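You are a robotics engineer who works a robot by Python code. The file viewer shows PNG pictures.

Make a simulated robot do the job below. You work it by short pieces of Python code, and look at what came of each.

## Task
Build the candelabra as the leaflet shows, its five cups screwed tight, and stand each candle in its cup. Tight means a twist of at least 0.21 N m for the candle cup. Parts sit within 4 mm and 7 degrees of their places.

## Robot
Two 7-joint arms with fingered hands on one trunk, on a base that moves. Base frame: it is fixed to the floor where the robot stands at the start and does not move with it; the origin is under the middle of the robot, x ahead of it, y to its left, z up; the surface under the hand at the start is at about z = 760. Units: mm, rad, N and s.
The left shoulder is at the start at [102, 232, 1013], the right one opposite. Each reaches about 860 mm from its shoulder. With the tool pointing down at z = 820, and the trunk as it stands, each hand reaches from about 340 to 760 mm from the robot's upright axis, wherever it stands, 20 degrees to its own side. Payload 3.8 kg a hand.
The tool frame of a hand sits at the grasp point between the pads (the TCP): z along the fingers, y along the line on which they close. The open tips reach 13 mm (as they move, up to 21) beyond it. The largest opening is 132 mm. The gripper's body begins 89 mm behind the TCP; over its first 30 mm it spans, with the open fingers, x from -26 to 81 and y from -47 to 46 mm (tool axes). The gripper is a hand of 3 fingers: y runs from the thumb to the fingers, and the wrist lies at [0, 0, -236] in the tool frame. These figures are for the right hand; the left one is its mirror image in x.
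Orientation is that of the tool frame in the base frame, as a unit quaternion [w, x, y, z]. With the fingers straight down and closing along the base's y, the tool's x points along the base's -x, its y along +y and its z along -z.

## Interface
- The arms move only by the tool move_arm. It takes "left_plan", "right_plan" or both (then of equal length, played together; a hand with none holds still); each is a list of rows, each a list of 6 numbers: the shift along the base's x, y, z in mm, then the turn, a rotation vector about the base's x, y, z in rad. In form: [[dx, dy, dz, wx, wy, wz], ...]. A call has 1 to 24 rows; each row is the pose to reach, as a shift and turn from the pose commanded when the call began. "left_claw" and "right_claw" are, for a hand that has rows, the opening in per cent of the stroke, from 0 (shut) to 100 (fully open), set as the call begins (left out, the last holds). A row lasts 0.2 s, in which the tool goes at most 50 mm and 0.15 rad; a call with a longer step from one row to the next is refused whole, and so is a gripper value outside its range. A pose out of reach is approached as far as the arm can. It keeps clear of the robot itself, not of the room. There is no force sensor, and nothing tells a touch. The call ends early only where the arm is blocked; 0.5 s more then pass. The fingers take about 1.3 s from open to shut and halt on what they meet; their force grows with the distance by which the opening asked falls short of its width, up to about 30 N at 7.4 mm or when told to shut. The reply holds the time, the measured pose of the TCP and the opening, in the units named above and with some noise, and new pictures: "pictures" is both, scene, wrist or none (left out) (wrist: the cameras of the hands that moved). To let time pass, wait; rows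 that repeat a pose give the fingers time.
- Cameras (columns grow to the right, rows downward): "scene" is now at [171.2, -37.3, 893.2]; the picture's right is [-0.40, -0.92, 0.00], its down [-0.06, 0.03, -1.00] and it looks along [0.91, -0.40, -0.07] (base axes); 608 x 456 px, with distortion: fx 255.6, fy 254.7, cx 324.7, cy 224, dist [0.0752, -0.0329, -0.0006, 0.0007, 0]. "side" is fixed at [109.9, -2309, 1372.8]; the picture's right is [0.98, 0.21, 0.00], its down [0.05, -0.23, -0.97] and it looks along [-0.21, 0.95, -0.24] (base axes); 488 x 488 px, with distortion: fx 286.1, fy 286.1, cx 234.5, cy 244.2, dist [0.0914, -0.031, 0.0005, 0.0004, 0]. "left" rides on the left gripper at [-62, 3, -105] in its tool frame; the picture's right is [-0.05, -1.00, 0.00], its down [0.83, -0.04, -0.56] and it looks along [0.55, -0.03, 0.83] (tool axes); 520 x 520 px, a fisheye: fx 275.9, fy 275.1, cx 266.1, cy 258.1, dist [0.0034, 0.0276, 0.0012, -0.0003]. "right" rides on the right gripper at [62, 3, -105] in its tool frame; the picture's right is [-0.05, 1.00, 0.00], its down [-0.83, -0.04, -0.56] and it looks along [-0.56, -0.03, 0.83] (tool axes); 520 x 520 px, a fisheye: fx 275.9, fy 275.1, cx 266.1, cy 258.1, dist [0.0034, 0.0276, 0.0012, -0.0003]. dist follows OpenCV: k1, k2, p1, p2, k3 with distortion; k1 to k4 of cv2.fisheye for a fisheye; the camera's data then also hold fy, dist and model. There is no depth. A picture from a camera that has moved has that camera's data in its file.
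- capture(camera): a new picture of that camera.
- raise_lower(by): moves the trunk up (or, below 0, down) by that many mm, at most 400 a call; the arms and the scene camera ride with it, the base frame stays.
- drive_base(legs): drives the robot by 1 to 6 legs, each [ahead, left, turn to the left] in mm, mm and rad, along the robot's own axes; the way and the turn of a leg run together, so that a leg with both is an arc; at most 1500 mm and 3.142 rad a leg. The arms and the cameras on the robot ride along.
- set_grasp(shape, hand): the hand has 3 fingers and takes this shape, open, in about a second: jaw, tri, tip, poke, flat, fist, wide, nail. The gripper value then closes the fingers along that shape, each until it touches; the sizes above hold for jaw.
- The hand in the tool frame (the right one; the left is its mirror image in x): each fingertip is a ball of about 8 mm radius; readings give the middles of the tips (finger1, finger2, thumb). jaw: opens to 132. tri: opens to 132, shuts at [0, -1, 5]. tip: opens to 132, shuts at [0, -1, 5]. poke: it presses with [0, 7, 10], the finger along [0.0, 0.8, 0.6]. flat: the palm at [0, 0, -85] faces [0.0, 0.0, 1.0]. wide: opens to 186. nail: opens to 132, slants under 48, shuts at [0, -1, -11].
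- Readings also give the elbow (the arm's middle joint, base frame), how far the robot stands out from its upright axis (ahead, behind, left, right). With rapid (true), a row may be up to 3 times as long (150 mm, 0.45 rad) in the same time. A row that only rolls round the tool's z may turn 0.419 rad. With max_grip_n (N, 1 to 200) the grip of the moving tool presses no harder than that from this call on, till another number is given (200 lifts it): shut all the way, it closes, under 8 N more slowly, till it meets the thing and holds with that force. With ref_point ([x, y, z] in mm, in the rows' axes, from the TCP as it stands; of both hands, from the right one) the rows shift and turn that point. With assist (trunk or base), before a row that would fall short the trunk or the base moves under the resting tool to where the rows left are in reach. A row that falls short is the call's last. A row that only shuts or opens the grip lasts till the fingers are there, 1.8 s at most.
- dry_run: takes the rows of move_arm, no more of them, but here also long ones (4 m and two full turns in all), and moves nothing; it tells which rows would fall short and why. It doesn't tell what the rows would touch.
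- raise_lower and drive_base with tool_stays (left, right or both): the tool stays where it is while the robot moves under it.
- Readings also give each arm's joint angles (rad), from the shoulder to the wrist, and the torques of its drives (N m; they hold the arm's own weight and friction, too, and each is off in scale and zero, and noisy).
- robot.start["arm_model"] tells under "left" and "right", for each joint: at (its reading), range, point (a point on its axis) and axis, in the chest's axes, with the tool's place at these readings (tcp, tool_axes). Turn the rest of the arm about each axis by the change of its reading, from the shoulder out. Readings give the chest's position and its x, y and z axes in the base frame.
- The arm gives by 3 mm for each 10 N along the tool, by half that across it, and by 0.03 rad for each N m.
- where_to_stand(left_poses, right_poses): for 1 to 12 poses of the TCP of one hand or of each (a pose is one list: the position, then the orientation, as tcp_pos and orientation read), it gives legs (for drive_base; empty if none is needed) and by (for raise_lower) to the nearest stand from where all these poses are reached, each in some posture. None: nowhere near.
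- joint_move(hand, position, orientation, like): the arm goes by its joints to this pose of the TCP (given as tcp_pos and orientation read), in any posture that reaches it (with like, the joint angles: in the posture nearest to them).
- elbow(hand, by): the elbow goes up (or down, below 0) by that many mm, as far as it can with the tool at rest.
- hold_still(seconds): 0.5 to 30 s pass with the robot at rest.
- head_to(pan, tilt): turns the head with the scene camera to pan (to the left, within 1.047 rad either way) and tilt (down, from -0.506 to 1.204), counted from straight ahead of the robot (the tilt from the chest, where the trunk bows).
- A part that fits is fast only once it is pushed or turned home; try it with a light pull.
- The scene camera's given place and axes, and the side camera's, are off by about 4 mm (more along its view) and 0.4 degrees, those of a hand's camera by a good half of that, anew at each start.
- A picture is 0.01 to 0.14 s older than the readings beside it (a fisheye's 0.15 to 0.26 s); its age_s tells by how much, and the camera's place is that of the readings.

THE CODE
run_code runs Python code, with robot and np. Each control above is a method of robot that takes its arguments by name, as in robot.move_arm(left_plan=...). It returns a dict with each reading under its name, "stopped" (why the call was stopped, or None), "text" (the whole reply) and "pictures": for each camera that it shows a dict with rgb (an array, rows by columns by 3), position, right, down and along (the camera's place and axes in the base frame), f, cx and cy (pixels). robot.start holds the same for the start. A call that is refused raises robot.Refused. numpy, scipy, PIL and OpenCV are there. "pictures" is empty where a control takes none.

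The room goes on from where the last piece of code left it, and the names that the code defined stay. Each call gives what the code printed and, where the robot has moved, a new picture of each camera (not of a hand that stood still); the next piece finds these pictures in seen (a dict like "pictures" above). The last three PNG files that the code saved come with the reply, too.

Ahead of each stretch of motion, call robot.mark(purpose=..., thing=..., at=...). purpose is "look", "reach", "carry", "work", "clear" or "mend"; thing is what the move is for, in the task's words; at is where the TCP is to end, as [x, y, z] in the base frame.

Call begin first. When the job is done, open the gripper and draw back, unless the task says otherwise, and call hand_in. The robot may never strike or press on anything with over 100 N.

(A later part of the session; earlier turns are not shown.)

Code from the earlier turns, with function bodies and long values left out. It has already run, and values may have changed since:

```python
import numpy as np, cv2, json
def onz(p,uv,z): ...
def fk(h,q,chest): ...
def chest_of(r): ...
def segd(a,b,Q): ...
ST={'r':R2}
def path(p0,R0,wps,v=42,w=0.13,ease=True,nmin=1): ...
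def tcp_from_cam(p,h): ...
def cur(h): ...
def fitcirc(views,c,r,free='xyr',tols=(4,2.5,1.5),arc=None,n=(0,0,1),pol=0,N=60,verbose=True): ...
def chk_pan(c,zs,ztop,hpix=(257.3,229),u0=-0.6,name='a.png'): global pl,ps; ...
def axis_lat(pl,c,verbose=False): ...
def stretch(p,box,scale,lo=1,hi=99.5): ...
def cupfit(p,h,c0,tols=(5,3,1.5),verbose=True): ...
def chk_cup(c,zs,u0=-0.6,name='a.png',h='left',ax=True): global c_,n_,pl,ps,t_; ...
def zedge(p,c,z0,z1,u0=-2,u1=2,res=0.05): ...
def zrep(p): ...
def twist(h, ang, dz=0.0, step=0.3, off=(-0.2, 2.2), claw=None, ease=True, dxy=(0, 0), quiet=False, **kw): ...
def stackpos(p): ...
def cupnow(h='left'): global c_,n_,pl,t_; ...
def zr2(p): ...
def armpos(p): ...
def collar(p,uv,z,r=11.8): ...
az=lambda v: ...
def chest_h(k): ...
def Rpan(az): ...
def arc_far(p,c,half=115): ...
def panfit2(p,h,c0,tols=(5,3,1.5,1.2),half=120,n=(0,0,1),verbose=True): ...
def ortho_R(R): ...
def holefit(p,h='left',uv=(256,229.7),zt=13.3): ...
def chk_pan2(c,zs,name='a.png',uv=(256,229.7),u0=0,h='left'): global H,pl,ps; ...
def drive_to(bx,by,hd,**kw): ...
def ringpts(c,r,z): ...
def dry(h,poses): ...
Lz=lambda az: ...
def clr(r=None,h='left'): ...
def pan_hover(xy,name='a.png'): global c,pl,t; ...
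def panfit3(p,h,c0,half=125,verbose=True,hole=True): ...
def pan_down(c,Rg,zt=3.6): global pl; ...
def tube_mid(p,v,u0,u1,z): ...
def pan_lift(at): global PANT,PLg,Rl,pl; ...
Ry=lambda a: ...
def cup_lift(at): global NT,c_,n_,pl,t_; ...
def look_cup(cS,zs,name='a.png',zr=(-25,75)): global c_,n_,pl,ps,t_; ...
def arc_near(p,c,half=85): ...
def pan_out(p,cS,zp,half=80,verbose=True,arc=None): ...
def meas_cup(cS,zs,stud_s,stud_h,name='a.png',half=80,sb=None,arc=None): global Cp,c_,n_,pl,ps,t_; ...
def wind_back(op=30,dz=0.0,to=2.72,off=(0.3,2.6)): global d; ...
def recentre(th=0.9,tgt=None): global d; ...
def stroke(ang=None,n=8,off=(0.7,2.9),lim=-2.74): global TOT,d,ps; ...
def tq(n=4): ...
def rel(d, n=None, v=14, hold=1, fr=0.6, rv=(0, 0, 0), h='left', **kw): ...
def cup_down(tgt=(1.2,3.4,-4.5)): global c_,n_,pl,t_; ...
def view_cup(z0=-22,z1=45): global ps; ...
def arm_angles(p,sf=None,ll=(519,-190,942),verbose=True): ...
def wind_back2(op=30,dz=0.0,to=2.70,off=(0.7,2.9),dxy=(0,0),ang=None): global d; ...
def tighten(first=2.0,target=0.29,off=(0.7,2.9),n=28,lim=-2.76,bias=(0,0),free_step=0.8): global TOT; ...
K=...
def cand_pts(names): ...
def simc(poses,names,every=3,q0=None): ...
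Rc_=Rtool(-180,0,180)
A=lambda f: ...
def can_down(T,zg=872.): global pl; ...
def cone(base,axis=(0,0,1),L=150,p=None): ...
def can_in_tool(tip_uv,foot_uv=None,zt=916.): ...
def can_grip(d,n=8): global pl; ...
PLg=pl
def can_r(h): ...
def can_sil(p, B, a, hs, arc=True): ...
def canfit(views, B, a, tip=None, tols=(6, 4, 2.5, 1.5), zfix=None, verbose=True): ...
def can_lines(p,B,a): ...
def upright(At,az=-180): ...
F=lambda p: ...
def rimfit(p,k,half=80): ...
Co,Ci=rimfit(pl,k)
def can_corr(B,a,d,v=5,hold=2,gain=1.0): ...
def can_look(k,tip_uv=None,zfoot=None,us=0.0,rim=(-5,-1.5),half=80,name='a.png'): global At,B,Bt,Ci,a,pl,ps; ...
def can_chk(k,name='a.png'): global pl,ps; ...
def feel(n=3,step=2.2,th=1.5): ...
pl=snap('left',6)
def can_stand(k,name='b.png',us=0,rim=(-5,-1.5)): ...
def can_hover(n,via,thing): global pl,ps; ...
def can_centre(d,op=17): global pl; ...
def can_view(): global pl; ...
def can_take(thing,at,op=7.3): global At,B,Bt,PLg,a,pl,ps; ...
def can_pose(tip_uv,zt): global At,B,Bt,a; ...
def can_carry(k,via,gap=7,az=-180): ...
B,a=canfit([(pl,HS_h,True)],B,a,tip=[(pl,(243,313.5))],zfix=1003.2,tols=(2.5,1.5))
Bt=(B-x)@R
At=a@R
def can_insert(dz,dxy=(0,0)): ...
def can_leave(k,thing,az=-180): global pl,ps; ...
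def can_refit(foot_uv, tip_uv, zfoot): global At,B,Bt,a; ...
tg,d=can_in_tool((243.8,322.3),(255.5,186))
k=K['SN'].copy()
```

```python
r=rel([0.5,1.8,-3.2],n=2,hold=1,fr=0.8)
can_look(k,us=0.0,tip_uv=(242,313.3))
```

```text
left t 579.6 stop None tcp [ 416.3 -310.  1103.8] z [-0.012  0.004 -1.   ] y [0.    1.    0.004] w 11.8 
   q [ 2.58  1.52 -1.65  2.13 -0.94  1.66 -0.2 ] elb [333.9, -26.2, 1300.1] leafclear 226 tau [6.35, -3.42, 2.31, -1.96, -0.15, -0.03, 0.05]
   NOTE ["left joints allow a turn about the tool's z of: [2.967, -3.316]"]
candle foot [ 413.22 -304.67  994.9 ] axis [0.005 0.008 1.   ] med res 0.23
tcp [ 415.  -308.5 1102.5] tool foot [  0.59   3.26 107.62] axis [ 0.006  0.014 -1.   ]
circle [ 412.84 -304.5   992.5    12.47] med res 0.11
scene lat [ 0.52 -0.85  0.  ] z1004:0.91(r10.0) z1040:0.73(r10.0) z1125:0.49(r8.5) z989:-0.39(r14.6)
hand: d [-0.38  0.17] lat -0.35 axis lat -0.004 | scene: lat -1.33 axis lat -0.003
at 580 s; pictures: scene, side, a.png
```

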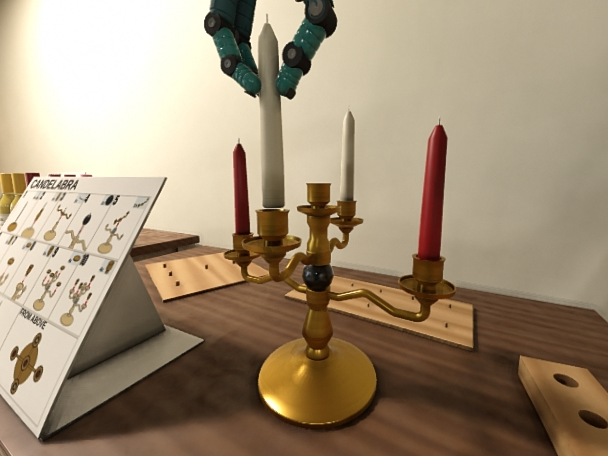

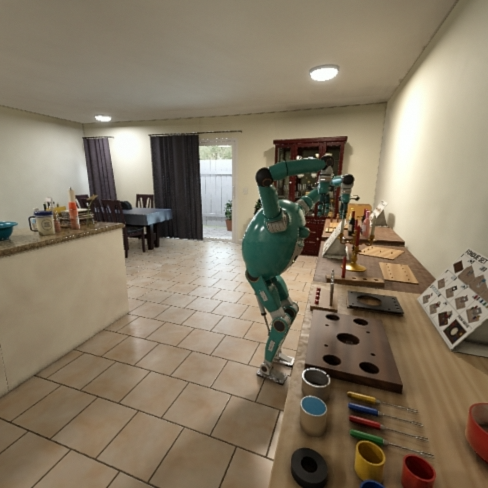

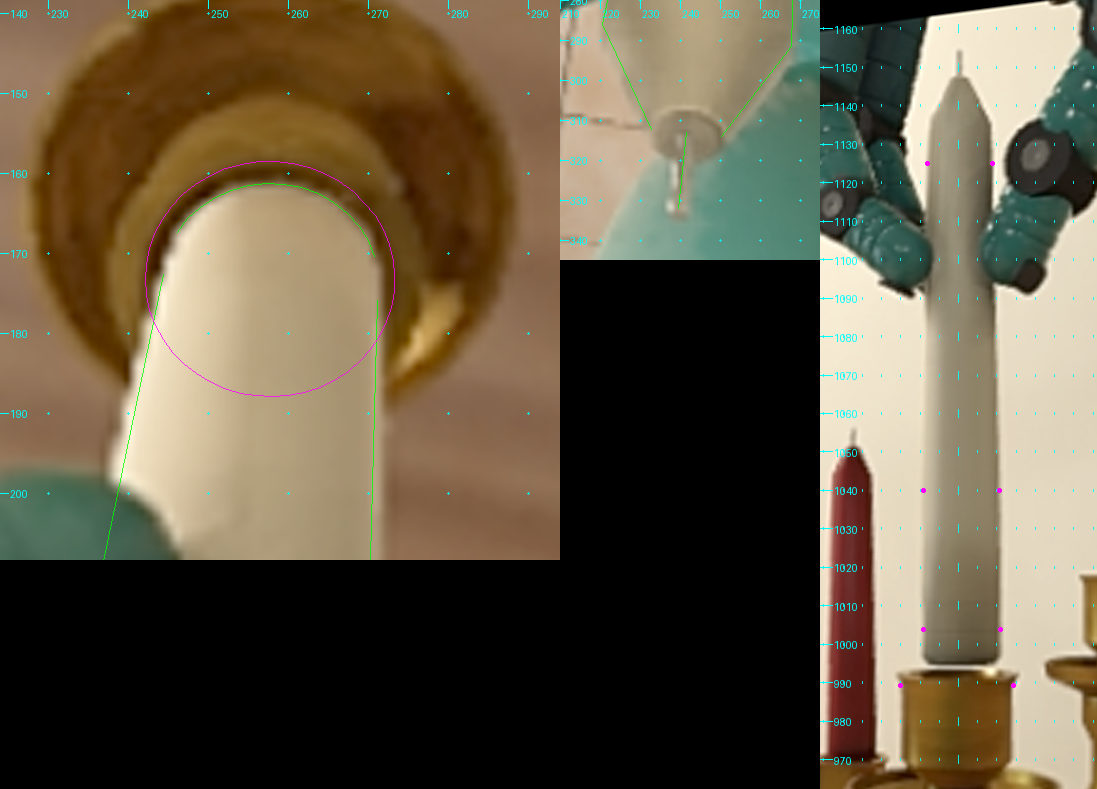

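```python
can_insert(24.0,dxy=(-0.4,0.4)); can_chk(k)
```

```text
left t 581.2 stop None tcp [ 415.6 -309.5 1081.9] z [-0.012  0.004 -1.   ] y [0.    1.    0.004] w 11.8 
   q [ 2.54  1.53 -1.66  2.17 -0.98  1.61 -0.19] elb [343.1, -24.9, 1291.5] leafclear 212 tau [6.01, -3.64, 2.12, -2.1, -0.25, 0.01, 0.01]
   NOTE ["left joints allow a turn about the tool's z of: [2.793, -3.316]"]
dtau [-0.34 -0.22 -0.19 -0.14 -0.1   0.04 -0.04]
tcp [ 414.7 -308.8 1080.3] foot by hand [ 412.8 -305.1  972.7] tip by scene 1124.0 depth 19.0
at 581 s; pictures: scene, left, side, a.png
```

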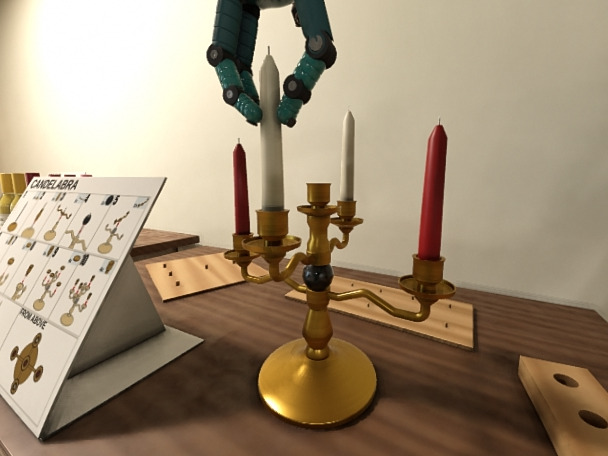

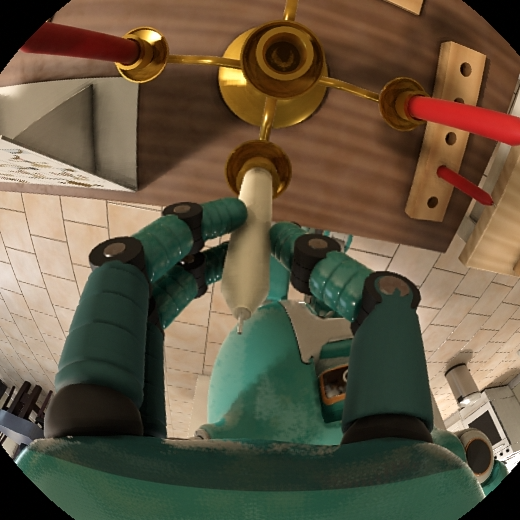

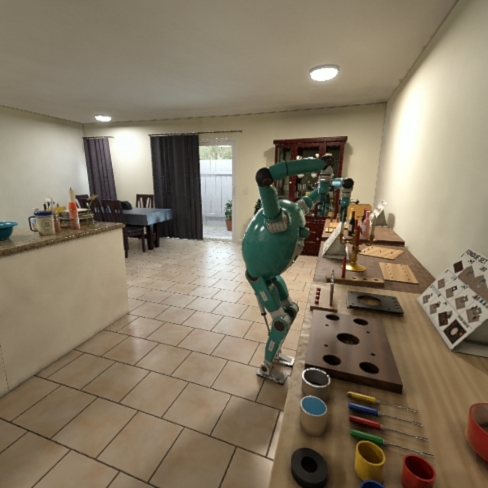

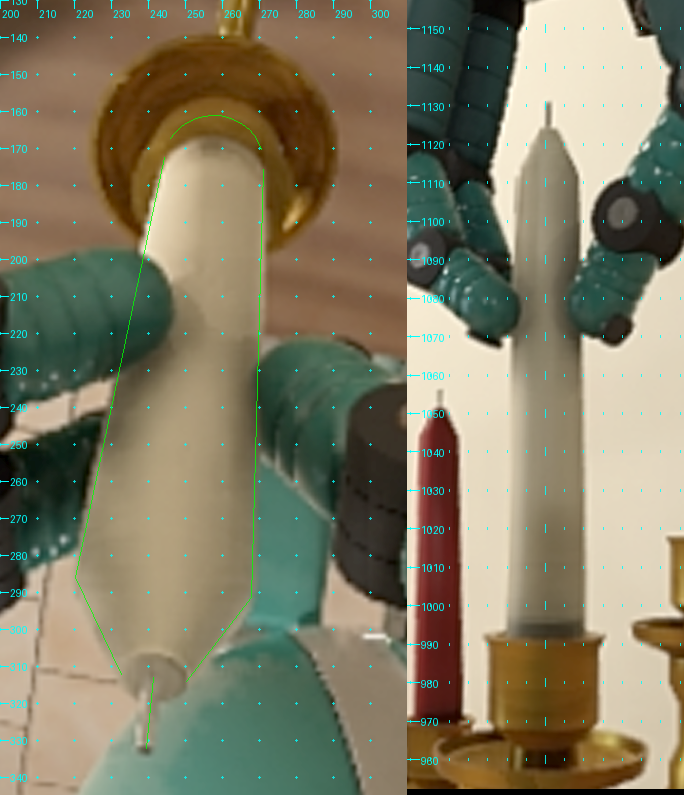

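```python
can_leave(k,'ivory candle')
x,R=cur('left')
P_=path(x,R,[(np.array(v,float),Rc_) for v in [(408,-385,1172),(397,-520,1085),(397,-601,984),(397,-609,962),(397,-609,872)]])
q,m=simc(P_,['LL','SF','LR','SN'],every=2); print(m)
```

```text
left t 582.6 stop None tcp [ 415.6 -309.5 1081.9] z [-0.012  0.004 -1.   ] y [0.    1.    0.004] w 42.5 
   q [ 2.54  1.53 -1.66  2.17 -0.98  1.61 -0.19] elb [343.1, -24.9, 1291.5] leafclear 212 tau [6.06, -3.22, 2.1, -2.01, -0.2, 0.04, 0.0]
   NOTE ["left joints allow a turn about the tool's z of: [2.793, -3.316]"]
   tips [[-11.8, 27.6, 5.6], [12.2, 29.6, 5.0], [-0.1, -30.3, 3.8]]
left t 584.1 stop None tcp [ 416.9 -308.1 1170.3] z [ 0.    -0.006 -1.   ] y [-0.002  1.    -0.006] w 42.5 
   q [ 2.65  1.48 -1.58  1.97 -0.86  1.8  -0.22] elb [330.4, -33.9, 1319.0] leafclear 258 tau [5.95, -4.21, 2.06, -2.19, -0.14, 0.03, 0.04]
   NOTE ["left joints allow a turn about the tool's z of: [2.967, -3.316]"]
scene lat [ 0.52 -0.85  0.  ] z1002:-0.24(r10.3) z1048:1.69(r7.6) z1102:1.08(r7.3) z989:-0.45(r14.6)
lean 0.013 tip 1123.6 depth 19.4
0 [ 415. -329. 1171.] [ 2.65  1.42 -1.57  1.95 -0.85  1.78 -0.19] elb [ 339.  -51. 1327.] arm clr 211 err 0.0
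2 [ 405. -409. 1168.] [ 2.65  1.18 -1.57  1.87 -0.83  1.68 -0.08] elb [ 361. -118. 1351.] arm clr 192 err 0.0
4 [ 399. -477. 1125.] [ 2.6   0.99 -1.6   1.84 -0.88  1.54  0.02] elb [ 381. -179. 1352.] arm clr 169 err 0.0
6 [ 397. -536. 1069.] [ 2.53  0.81 -1.63  1.78 -0.95  1.41  0.08] elb [ 397. -239. 1336.] arm clr 141 err 0.0
8 [ 397. -588. 1007.] [ 2.45  0.62 -1.68  1.68 -1.03  1.3   0.12] elb [ 407. -296. 1308.] arm clr 109 err 0.0
10 [ 397. -609.  931.] [ 2.35  0.51 -1.75  1.65 -1.13  1.18  0.16] elb [ 417. -329. 1270.] arm clr 77 err 0.0
12 [ 397. -609.  872.] [ 2.28  0.45 -1.82  1.65 -1.21  1.08  0.2 ] elb [ 424. -342. 1239.] arm clr 53 err 0.0
53.249656024503096
at 584 s; pictures: scene, left, side, b.png
```

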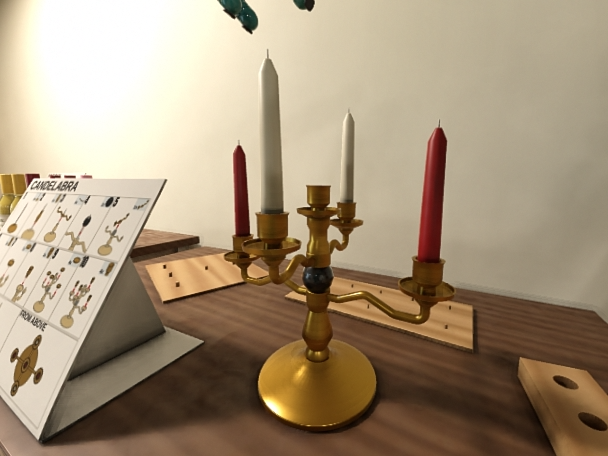

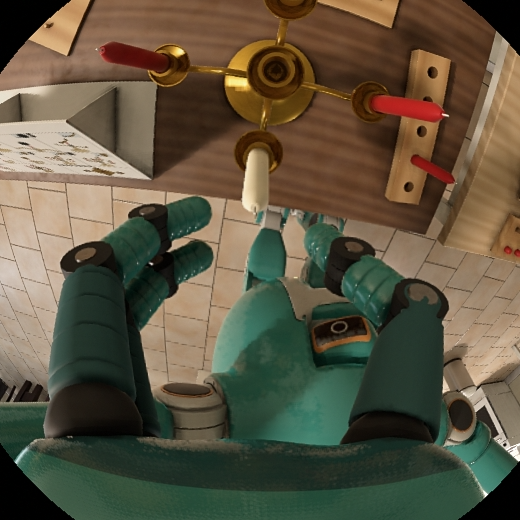

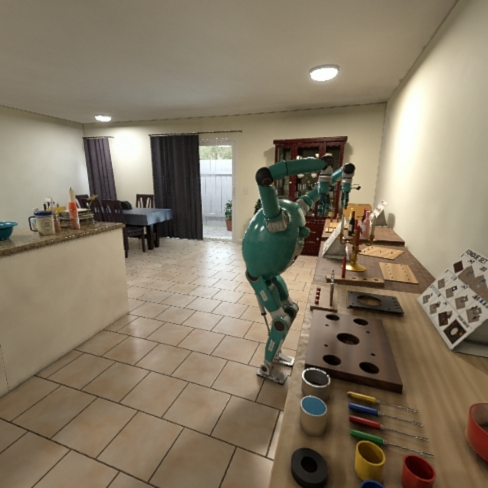

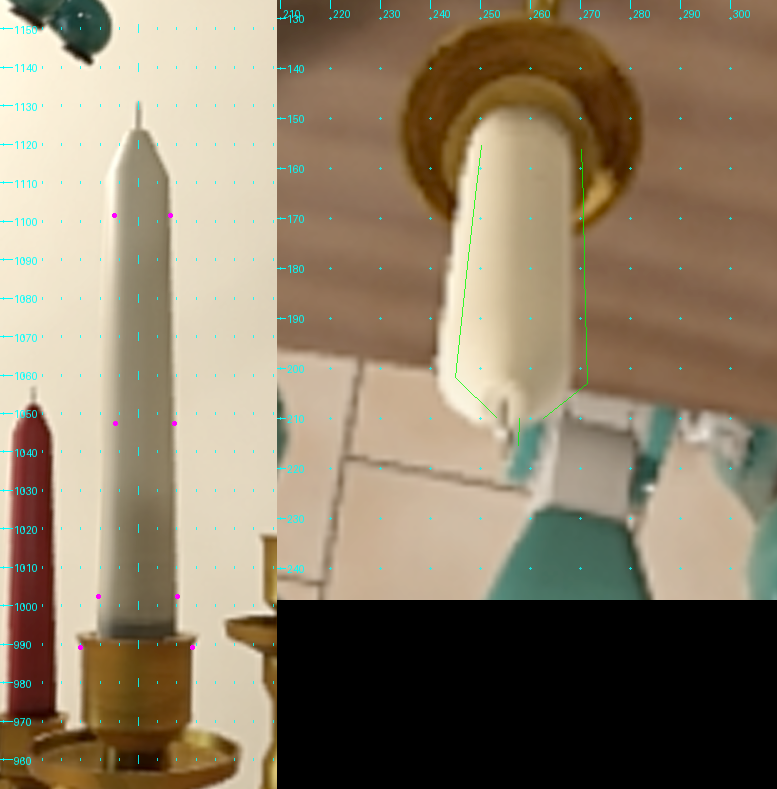

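```python
Cc=fitcirc(pl,K['C'],12.47,free='xy',tols=(4,2,1.5),pol=1); 
can_hover(2,[(408,-385,1172),(397,-520,1085)],'red candle')
r=ST['r']; P=fk('left',r['left_joint angles'],chest_of(r))[2]; Q=cand_pts(['LL','SF','LR','SN']); print(segd(P[1],P[3],Q)-55,segd(P[3],P[5],Q)-50)
```

```text
circle [ 503.89 -314.93 1018.3    12.47] med res 0.32
left t 586.8 stop None tcp [ 394.1 -613.4  959.9] z [ 0.    -0.004 -1.   ] y [-0.002  1.    -0.004] w 42.5 
   q [ 2.41  0.52 -1.73  1.64 -1.07  1.22  0.15] elb [408.3, -327.0, 1283.6] leafclear 267 tau [11.48, 4.09, 2.44, -1.58, -0.29, -0.06, 0.02]
   NOTE ["left joints allow a turn about the tool's z of: [3.142, -3.491]"]
clear of candelabra 215 leaflet 267
89.56225395942235 110.42084646347243
at 587 s; pictures: scene, left, side, a.png
```

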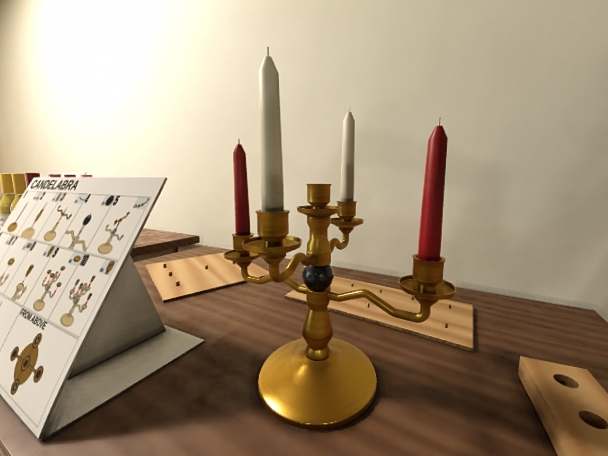

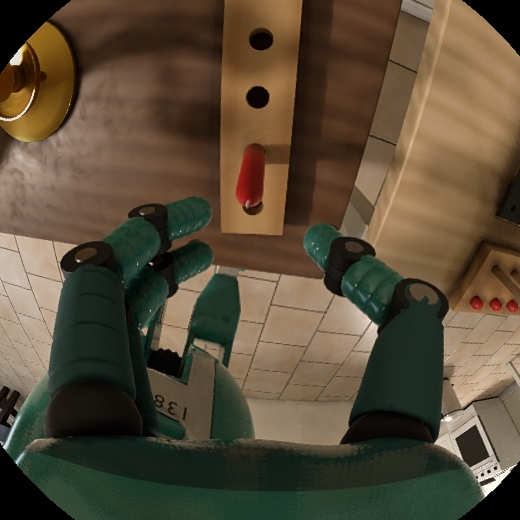

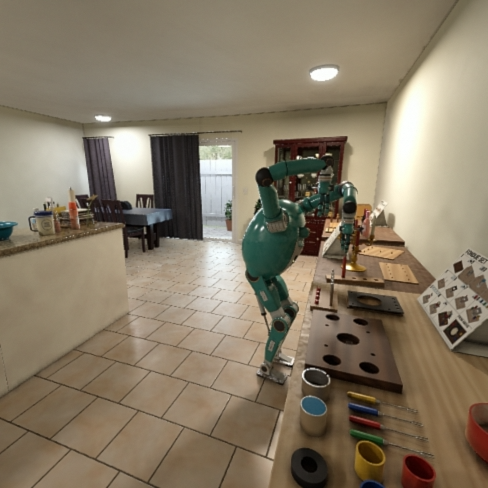

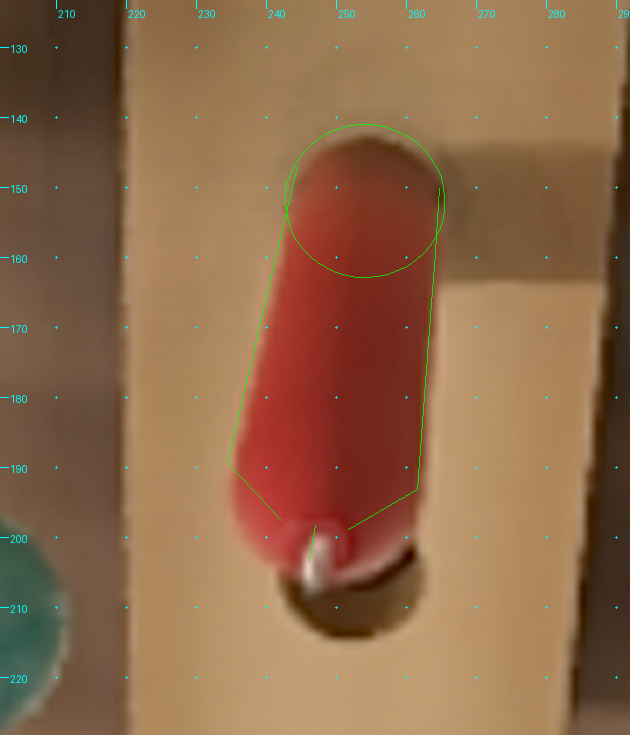

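```python
T=onz(pl,(247.7,200.3),916); print(T,tcp_from_cam(pl,'left')[0]); can_down(T+[-0.5,-0.5,0],zg=874.); can_view()
r=ST['r']; P=fk('left',r['left_joint angles'],chest_of(r))[2]; print(segd(P[1],P[3],Q)-55,segd(P[3],P[5],Q)-50)
```

```text
[ 395.211 -606.056  916.   ] [ 393.152 -613.745  959.18 ]
left t 588.2 stop None tcp [ 396.6 -607.2  876.4] z [ 0.    -0.004 -1.   ] y [-0.002  1.    -0.004] w 42.5 
   q [ 2.29  0.47 -1.82  1.67 -1.21  1.09  0.21] elb [425.8, -337.2, 1240.7] leafclear 249 tau [12.15, 3.11, 2.43, -0.82, -0.27, -0.04, 0.01]
   NOTE ["left joints allow a turn about the tool's z of: [3.142, -3.665]"]
tcp [ 398.1 -605.5  874.8]
[ 398.1 -605.5  874.8]
53.43930814411715 70.87768179420071
at 588 s; pictures: scene, left, side, a.png
```

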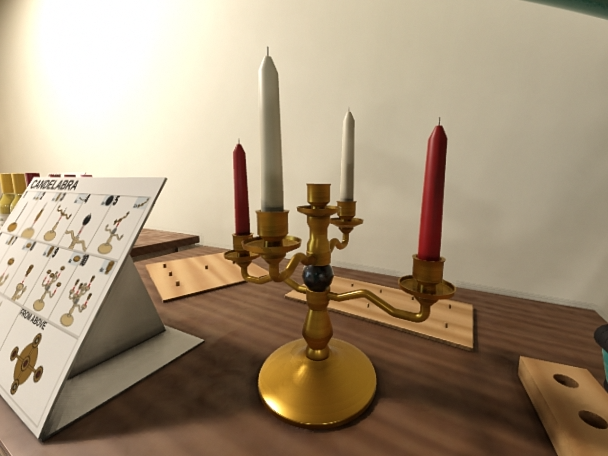

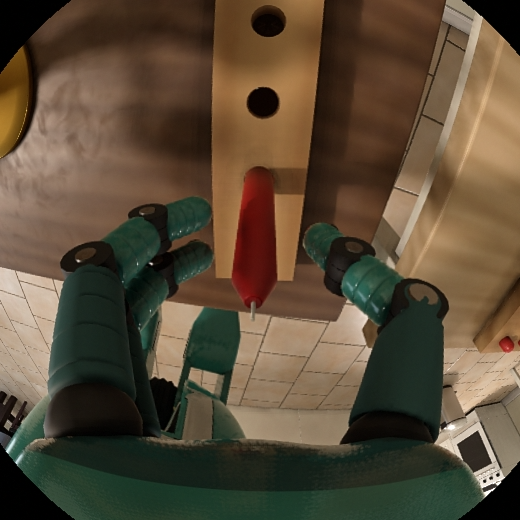

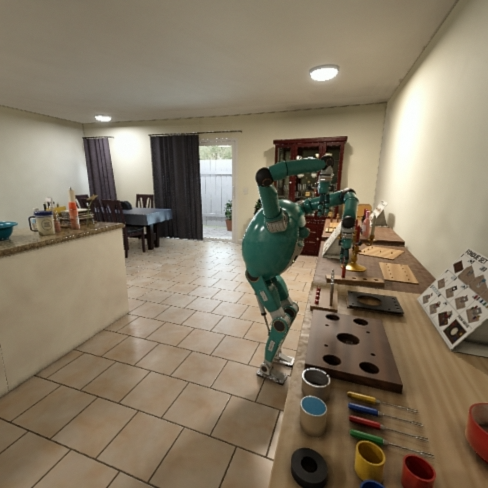

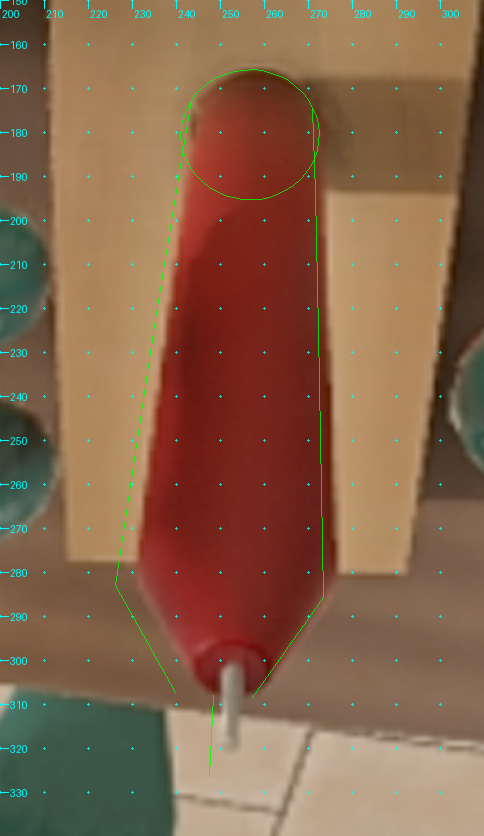

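```python
tg,d=can_in_tool((252.7,302),(258.5,180.5),zt=915); print(d)
can_centre(np.array([0.7*d[0],d[1]-0.3,0]))
```

```text
tip [ -1.2   1.9 -40.2] foot [ 0.4  2.3 89.8] at pads [-0.6  2.1  5. ]
[ 1.316 -1.236  0.006]
left t 589.2 stop None tcp [ 396.5 -608.2  876.8] z [ 0.    -0.004 -1.   ] y [-0.002  1.    -0.004] w 26.1 
   q [ 2.29  0.47 -1.81  1.66 -1.21  1.09  0.21] elb [421.9, -333.3, 1239.4] leafclear 250 tau [12.17, 3.77, 2.48, -1.13, -0.21, 0.03, 0.0]
   NOTE ["left joints allow a turn about the tool's z of: [3.142, -3.665]"]
at 589 s; pictures: scene, left, side, a.png
```

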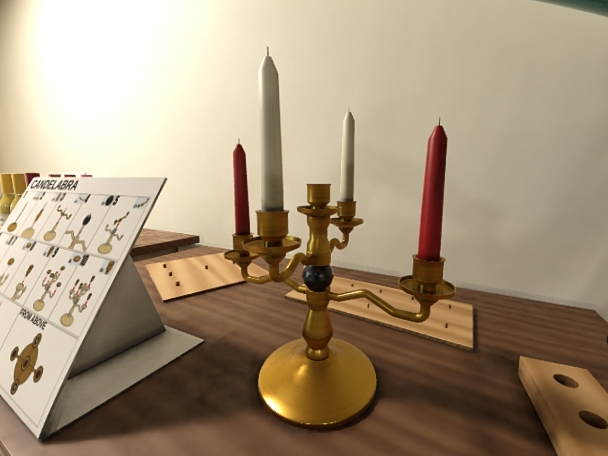

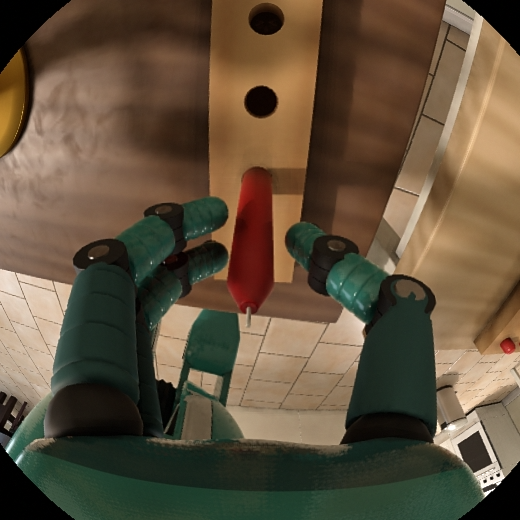

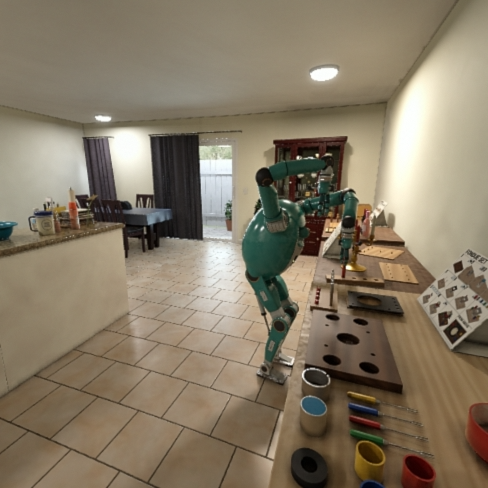

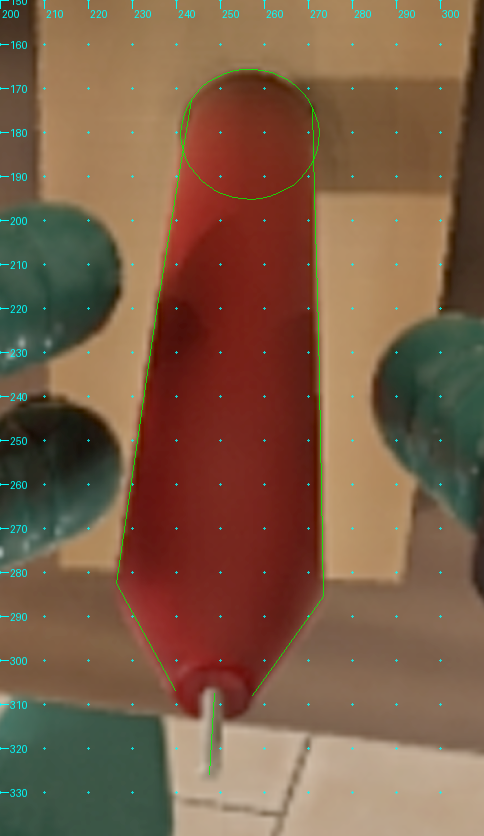

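```python
can_take('red candle',K['C']+[0,0,90]); print(tcp_from_cam(PLg,'left')[0])
```

```text
left t 590.3 stop None tcp [ 396.6 -608.1  876.8] z [ 0.    -0.004 -1.   ] y [-0.002  1.    -0.004] w 10.4 
   q [ 2.29  0.47 -1.81  1.66 -1.21  1.09  0.21] elb [421.9, -333.3, 1239.4] leafclear 250 tau [12.58, 3.42, 2.7, -1.34, -0.21, 0.03, 0.0]
   NOTE ["left joints allow a turn about the tool's z of: [3.142, -3.665]"]
   tips [[-11.3, 13.5, 5.1], [11.5, 12.7, 5.0], [-0.5, -13.3, 3.9]]
left t 591.8 stop None tcp [ 397.2 -607.8  922.8] z [ 0.    -0.004 -1.   ] y [-0.002  1.    -0.004] w 10.9 
   q [ 2.35  0.51 -1.77  1.66 -1.13  1.15  0.17] elb [417.1, -330.7, 1266.3] leafclear 260 tau [12.91, 3.48, 2.68, -1.53, -0.19, 0.13, 0.03]
   NOTE ["left joints allow a turn about the tool's z of: [3.142, -3.665]"]
[[-11.3, 13.5, 5.1], [11.5, 12.7, 5.0], [-0.5, -13.3, 3.9]]
[ 397.165 -608.467  874.913]
at 592 s; pictures: scene, left, side, a.png
```

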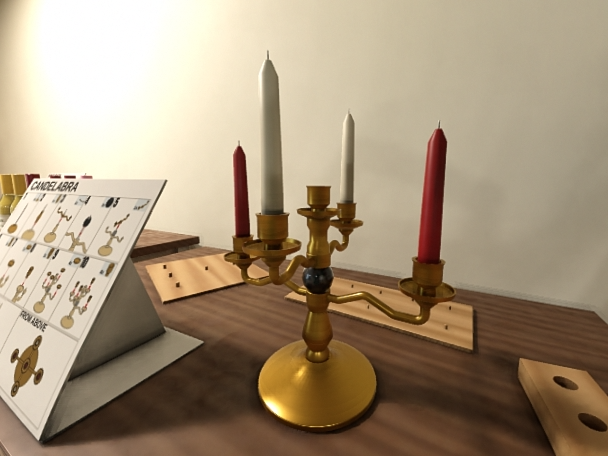

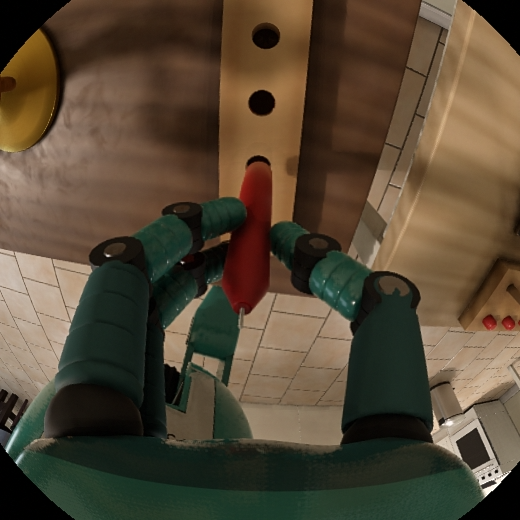

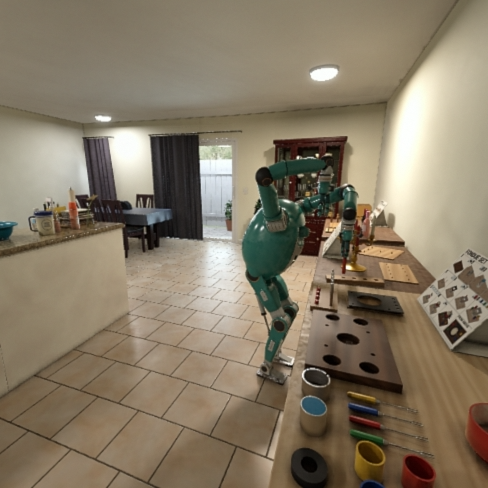

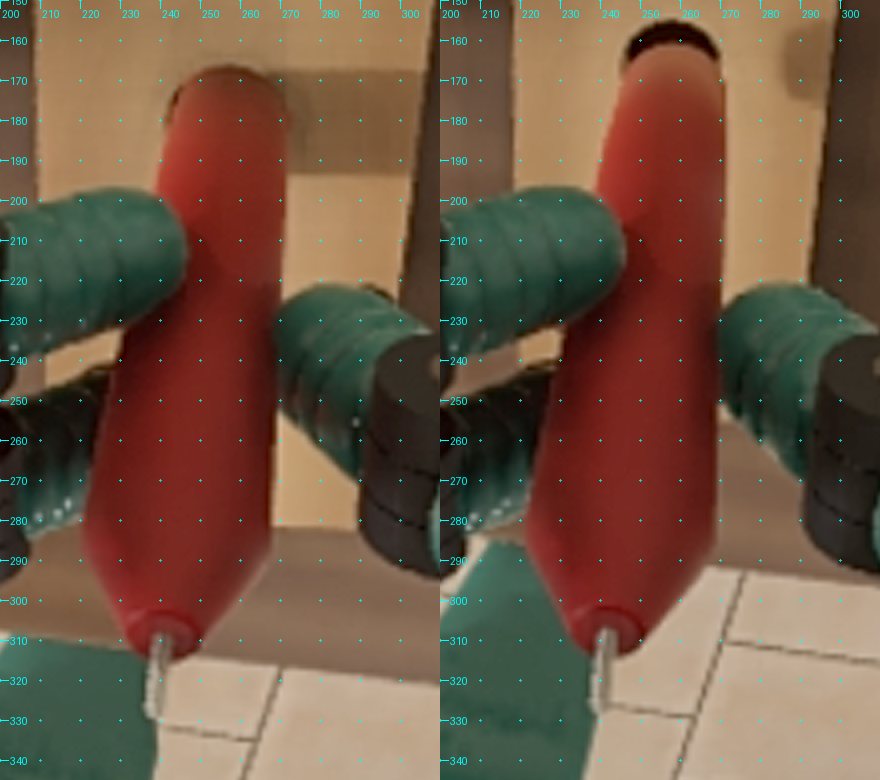

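```python
can_refit((258,160.7),(242,308),tcp_from_cam(pl,'left')[0][2]-109.5)
k=np.array([503.,-315.8,1018.3])
via=[(398,-592,888),(404,-500,1005),(432,-402,1062),(478,-343,1066)]
R1=upright(At); x,R=cur('left')
P_=path(x,R,[(np.array(v,float)-R1@Bt,R1) for v in via+[k+[0,-3,27],k+[0,0,7]]],v=36)
for p,Rr in P_:
    f=p+Rr@Bt; print(f.round(),{n:int(np.linalg.norm((f-K[n])[:2])) for n in ('LR','SN','SF')})
q,m=simc(P_,['LL','SF','LR','SN'],every=0); print('arm',m)
if abs(At[0])<0.03 and abs(At[1])<0.04 and m>60:
    r=can_carry(k,via)
    can_look(k,us=0.0,tip_uv=(242,308))
```

```text
candle foot [ 397.65 -604.68  811.35] axis [-0.002  0.02   1.   ] med res 0.18
tool foot [  0.82   2.86 109.44] axis [ 0.001  0.016 -1.   ] at pads [0.88 4.55 5.  ]
[ 398. -603.  830.] {'LR': 180, 'SN': 298, 'SF': 336}
[ 398. -598.  865.] {'LR': 175, 'SN': 292, 'SF': 332}
[ 398. -589.  898.] {'LR': 167, 'SN': 283, 'SF': 324}
[ 399. -573.  929.] {'LR': 153, 'SN': 267, 'SF': 311}
[ 400. -552.  956.] {'LR': 135, 'SN': 246, 'SF': 294}
[ 402. -527.  981.] {'LR': 117, 'SN': 222, 'SF': 275}
[ 404. -501. 1004.] {'LR': 99, 'SN': 195, 'SF': 255}
[ 408. -474. 1025.] {'LR': 83, 'SN': 169, 'SF': 234}
[ 416. -446. 1045.] {'LR': 70, 'SN': 141, 'SF': 212}
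[ 426. -417. 1059.] {'LR': 67, 'SN': 111, 'SF': 188}
[ 441. -386. 1064.] {'LR': 75, 'SN': 85, 'SF': 161}
[ 463. -359. 1066.] {'LR': 90, 'SN': 73, 'SF': 132}
[ 487. -335. 1063.] {'LR': 111, 'SN': 79, 'SF': 105}
[ 503. -318. 1041.] {'LR': 129, 'SN': 90, 'SF': 89}
[ 503. -316. 1025.] {'LR': 131, 'SN': 90, 'SF': 89}
arm 82.78972363650058
left t 595.9 stop None tcp [ 500.8 -320.1 1134.9] z [-0.    0.02 -1.  ] y [-0.002  1.     0.02 ] w 10.9 
   q [ 2.53  1.36 -1.66  1.76 -1.01  1.74 -0.4 ] elb [362.1, -67.2, 1309.2] leafclear 239 tau [8.9, -2.91, 2.65, -2.01, -0.21, 0.07, 0.0]
   NOTE ["left joints allow a turn about the tool's z of: [2.618, -3.491]"]
candle foot [ 499.26 -314.07 1025.59] axis [ 0.007 -0.022  1.   ] med res 0.22
tcp [ 501.1 -321.  1134.9] tool foot [  2.01   4.6  109.41] axis [-0.008 -0.001 -1.   ]
circle [ 500.8  -316.48 1018.3    12.47] med res 0.23
scene lat [ 0.36 -0.93  0.  ] z1035:-2.85(r10.2) z1071:-1.50(r10.2) z1156:1.17(r8.6) z1015:0.98(r14.3)
hand: d [ 1.53 -2.41] lat 2.8 axis lat 0.023 | scene: lat 4.13 axis lat 0.033
at 596 s; pictures: scene, left, side, a.png
```

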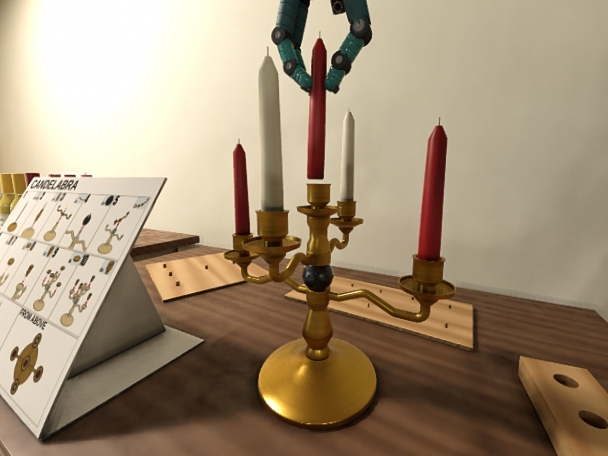

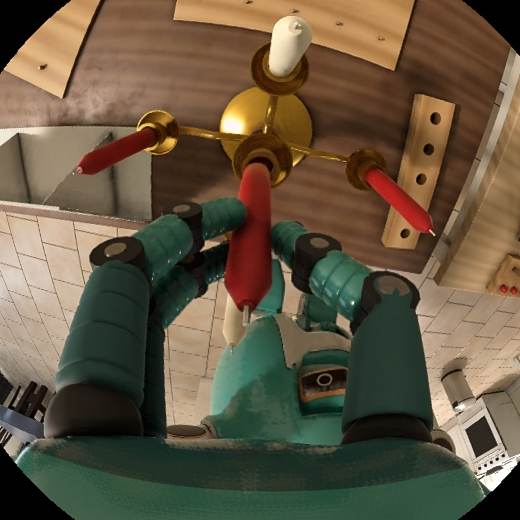

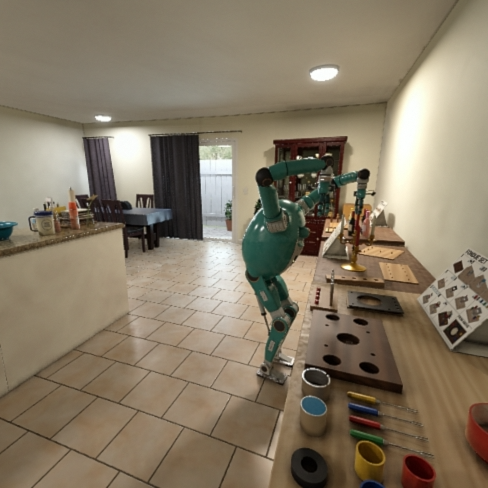

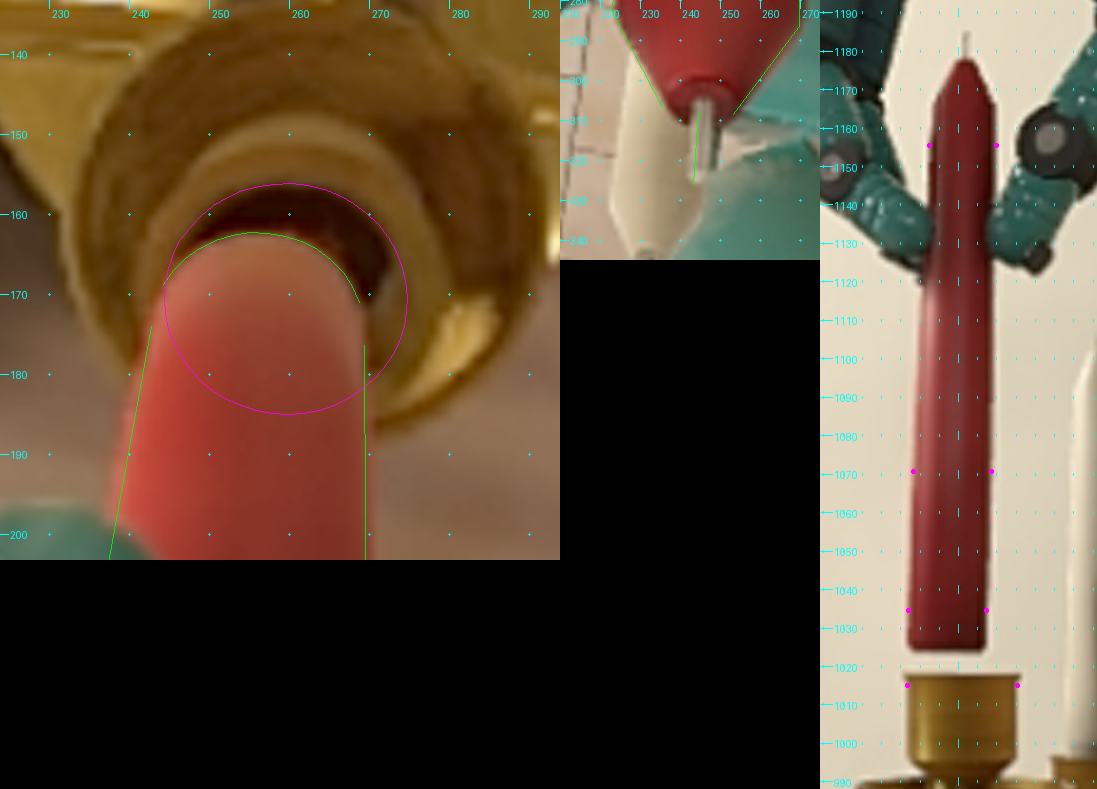

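```python
can_refit((255.6,162.3),(245.7,305.7),1024.8); print(Ci-B)
r=can_corr(B,a,np.array([1.5,-2.9,-3.3]),v=3)
can_look(k,us=0.9,tip_uv=(245.7,305.7))
```

```text
candle foot [ 499.09 -313.96 1024.93] axis [ 0.011 -0.025  1.   ] med res 0.21
tool foot [  2.19   4.7  110.06] axis [-0.012 -0.004 -1.   ] at pads [0.93 4.32 5.  ]
[ 1.709 -2.517 -6.634]
left t 596.8 stop None tcp [ 502.2 -322.  1133.3] z [ 0.008 -0.002 -1.   ] y [-0.002  1.    -0.002] w 10.7 
   q [ 2.52  1.38 -1.65  1.77 -1.01  1.72 -0.41] elb [361.2, -64.1, 1306.7] leafclear 238 tau [8.29, -2.3, 2.71, -1.88, -0.22, 0.07, -0.02]
   NOTE ["left joints allow a turn about the tool's z of: [2.618, -3.491]"]
candle foot [ 503.98 -317.18 1022.23] axis [-0.008 -0.002  1.   ] med res 0.21
tcp [ 503.4 -321.8 1132.2] tool foot [  0.5    4.79 109.97] axis [-0.001 -0.004 -1.   ]
circle [ 505.77 -317.31 1018.3    12.47] med res 0.34
scene lat [ 0.36 -0.93  0.  ] z1031:1.89(r10.2) z1067:1.75(r10.1) z1152:1.56(r8.4) z1015:0.98(r14.3)
hand: d [ 1.79 -0.13] lat 0.78 axis lat -0.001 | scene: lat -0.94 axis lat -0.003
at 597 s; pictures: scene, side, a.png
```

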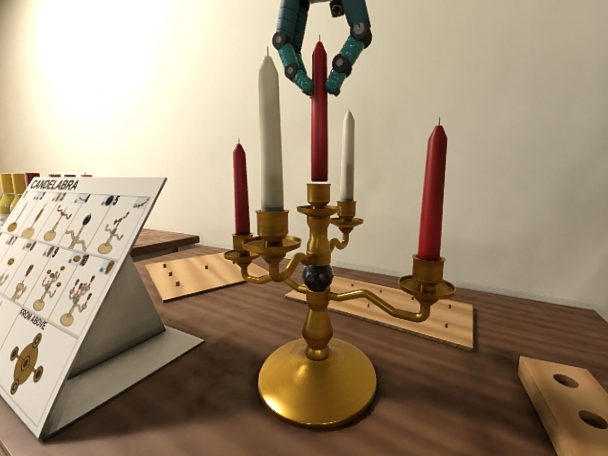

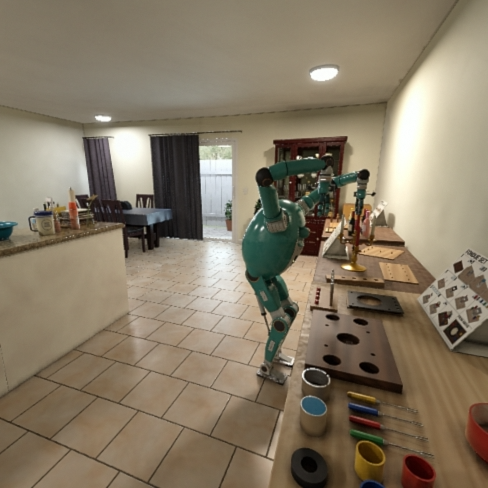

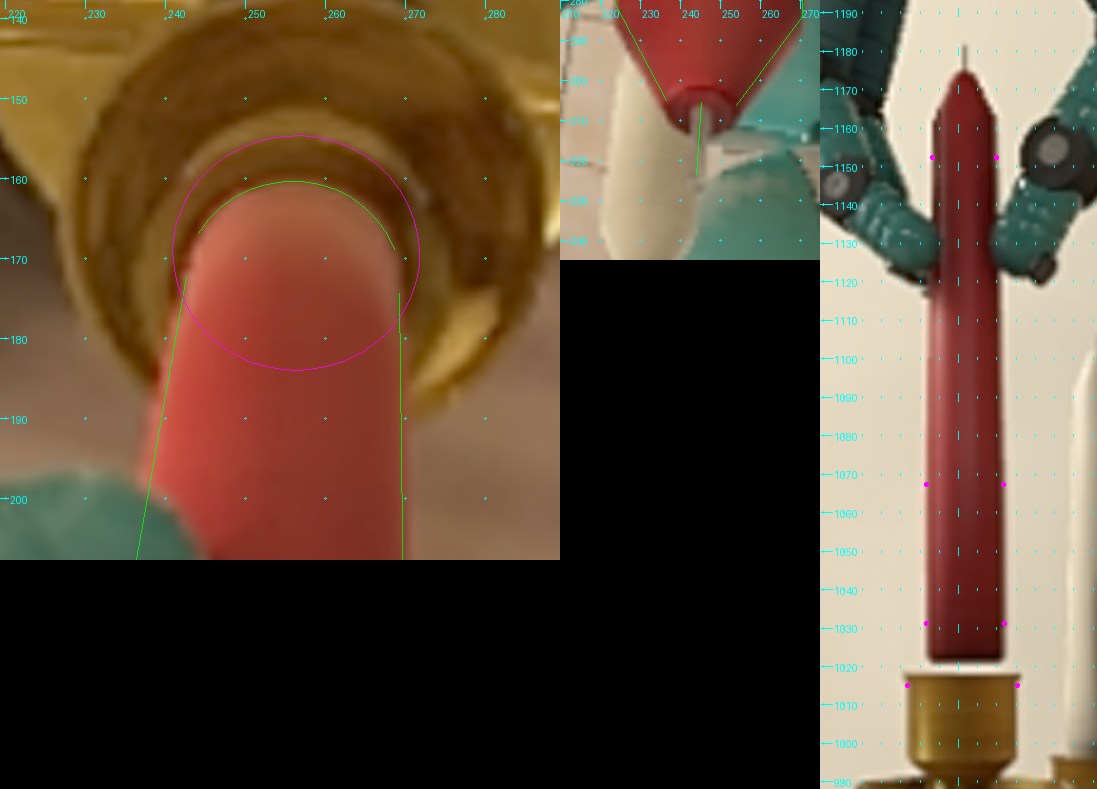

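```python
import inspect
x,R=cur('left'); print(x)
robot.mark(purpose='carry',thing='red candle',at=[float(x[0]-1.0),float(x[1]+0.4),float(x[2]-24.3)])
can_insert(24.3,dxy=(-1.0,0.4))
can_chk(k)
```

```text
[ 503.424 -321.781 1132.211]
left t 598.5 stop None tcp [ 502.8 -322.7 1107.4] z [ 0.006 -0.002 -1.   ] y [-0.002  1.    -0.002] w 10.7 
   q [ 2.48  1.39 -1.66  1.82 -1.04  1.67 -0.39] elb [366.4, -57.1, 1298.1] leafclear 232 tau [8.5, -2.58, 2.74, -1.86, -0.22, 0.03, 0.0]
   NOTE ["left joints allow a turn about the tool's z of: [2.618, -3.491]"]
dtau [ 0.21 -0.28  0.03  0.02  0.   -0.04  0.02]
tcp [ 501.5 -321.  1108.1] foot by hand [ 501.9 -316.3  998.1] tip by scene 1150.2 depth 18.6
at 599 s; pictures: scene, left, side, a.png
```

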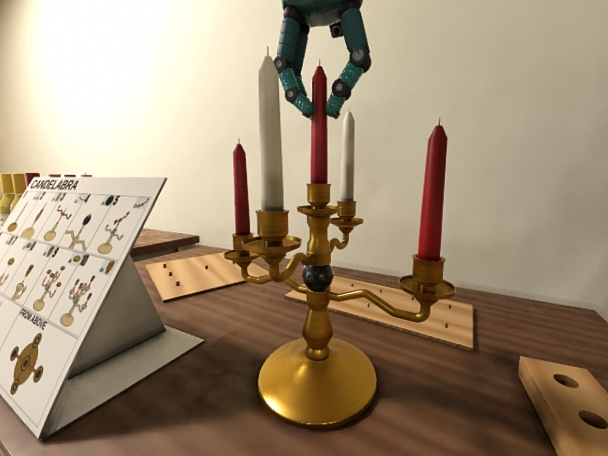

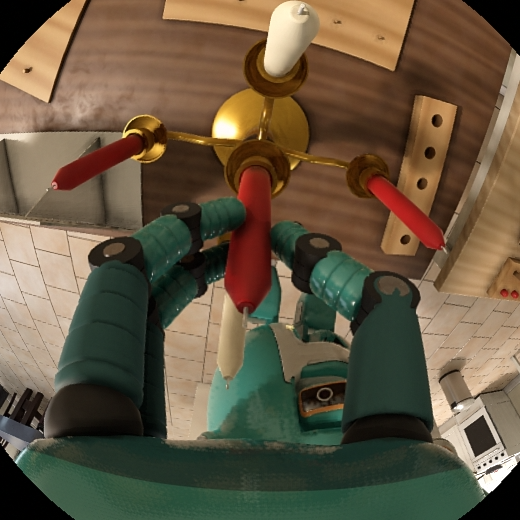

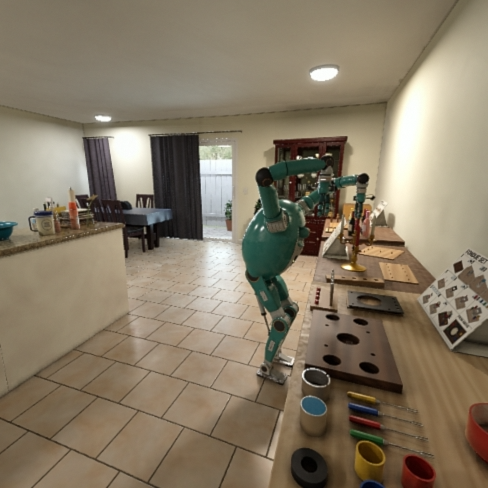

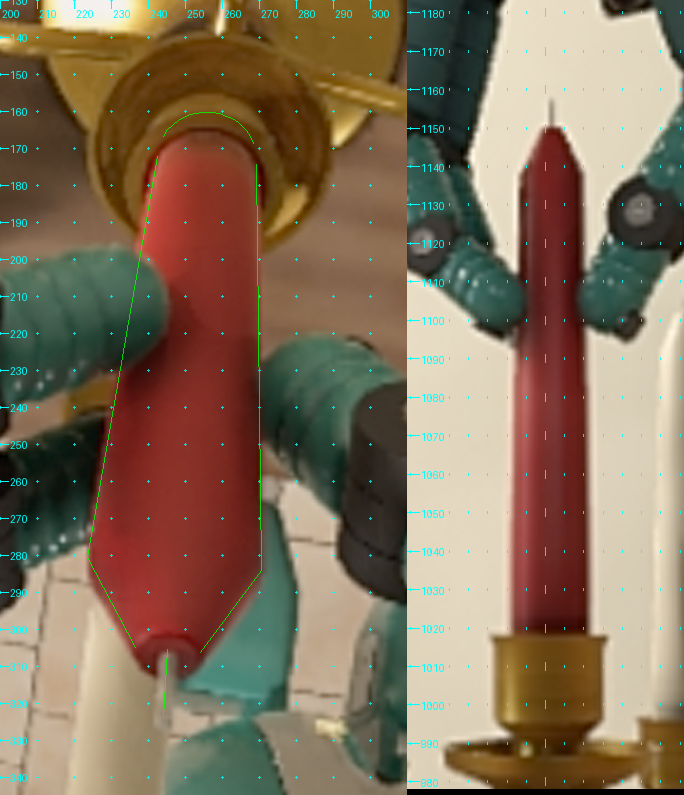

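```python
can_leave(k,'red candle')
```

```text
left t 599.9 stop None tcp [ 502.7 -322.8 1107.8] z [ 0.008  0.    -1.   ] y [-0.002  1.    -0.   ] w 41.8 
   q [ 2.48  1.39 -1.66  1.82 -1.04  1.67 -0.39] elb [366.4, -57.1, 1298.1] leafclear 232 tau [8.39, -2.18, 2.68, -1.8, -0.22, 0.03, -0.01]
   NOTE ["left joints allow a turn about the tool's z of: [2.618, -3.491]"]
   tips [[-12.0, 28.8, 4.9], [12.7, 28.6, 4.3], [-0.5, -31.2, 4.9]]
left t 601.3 stop None tcp [ 501.7 -319.9 1196. ] z [ 0.008 -0.004 -1.   ] y [ 0.008  1.    -0.004] w 41.8 
   q [ 2.6   1.33 -1.61  1.61 -0.97  1.87 -0.45] elb [358.7, -77.9, 1329.3] leafclear 251 tau [8.61, -3.23, 2.34, -1.88, -0.16, 0.07, 0.03]
   NOTE ["left joints allow a turn about the tool's z of: [2.618, -3.491]"]
scene lat [ 0.36 -0.93  0.  ] z1028:1.17(r10.5) z1073:1.33(r9.7) z1127:1.99(r7.9) z1015:0.92(r14.4)
lean 0.008 tip 1150.1 depth 18.7
at 601 s; pictures: scene, left, side, b.png
```

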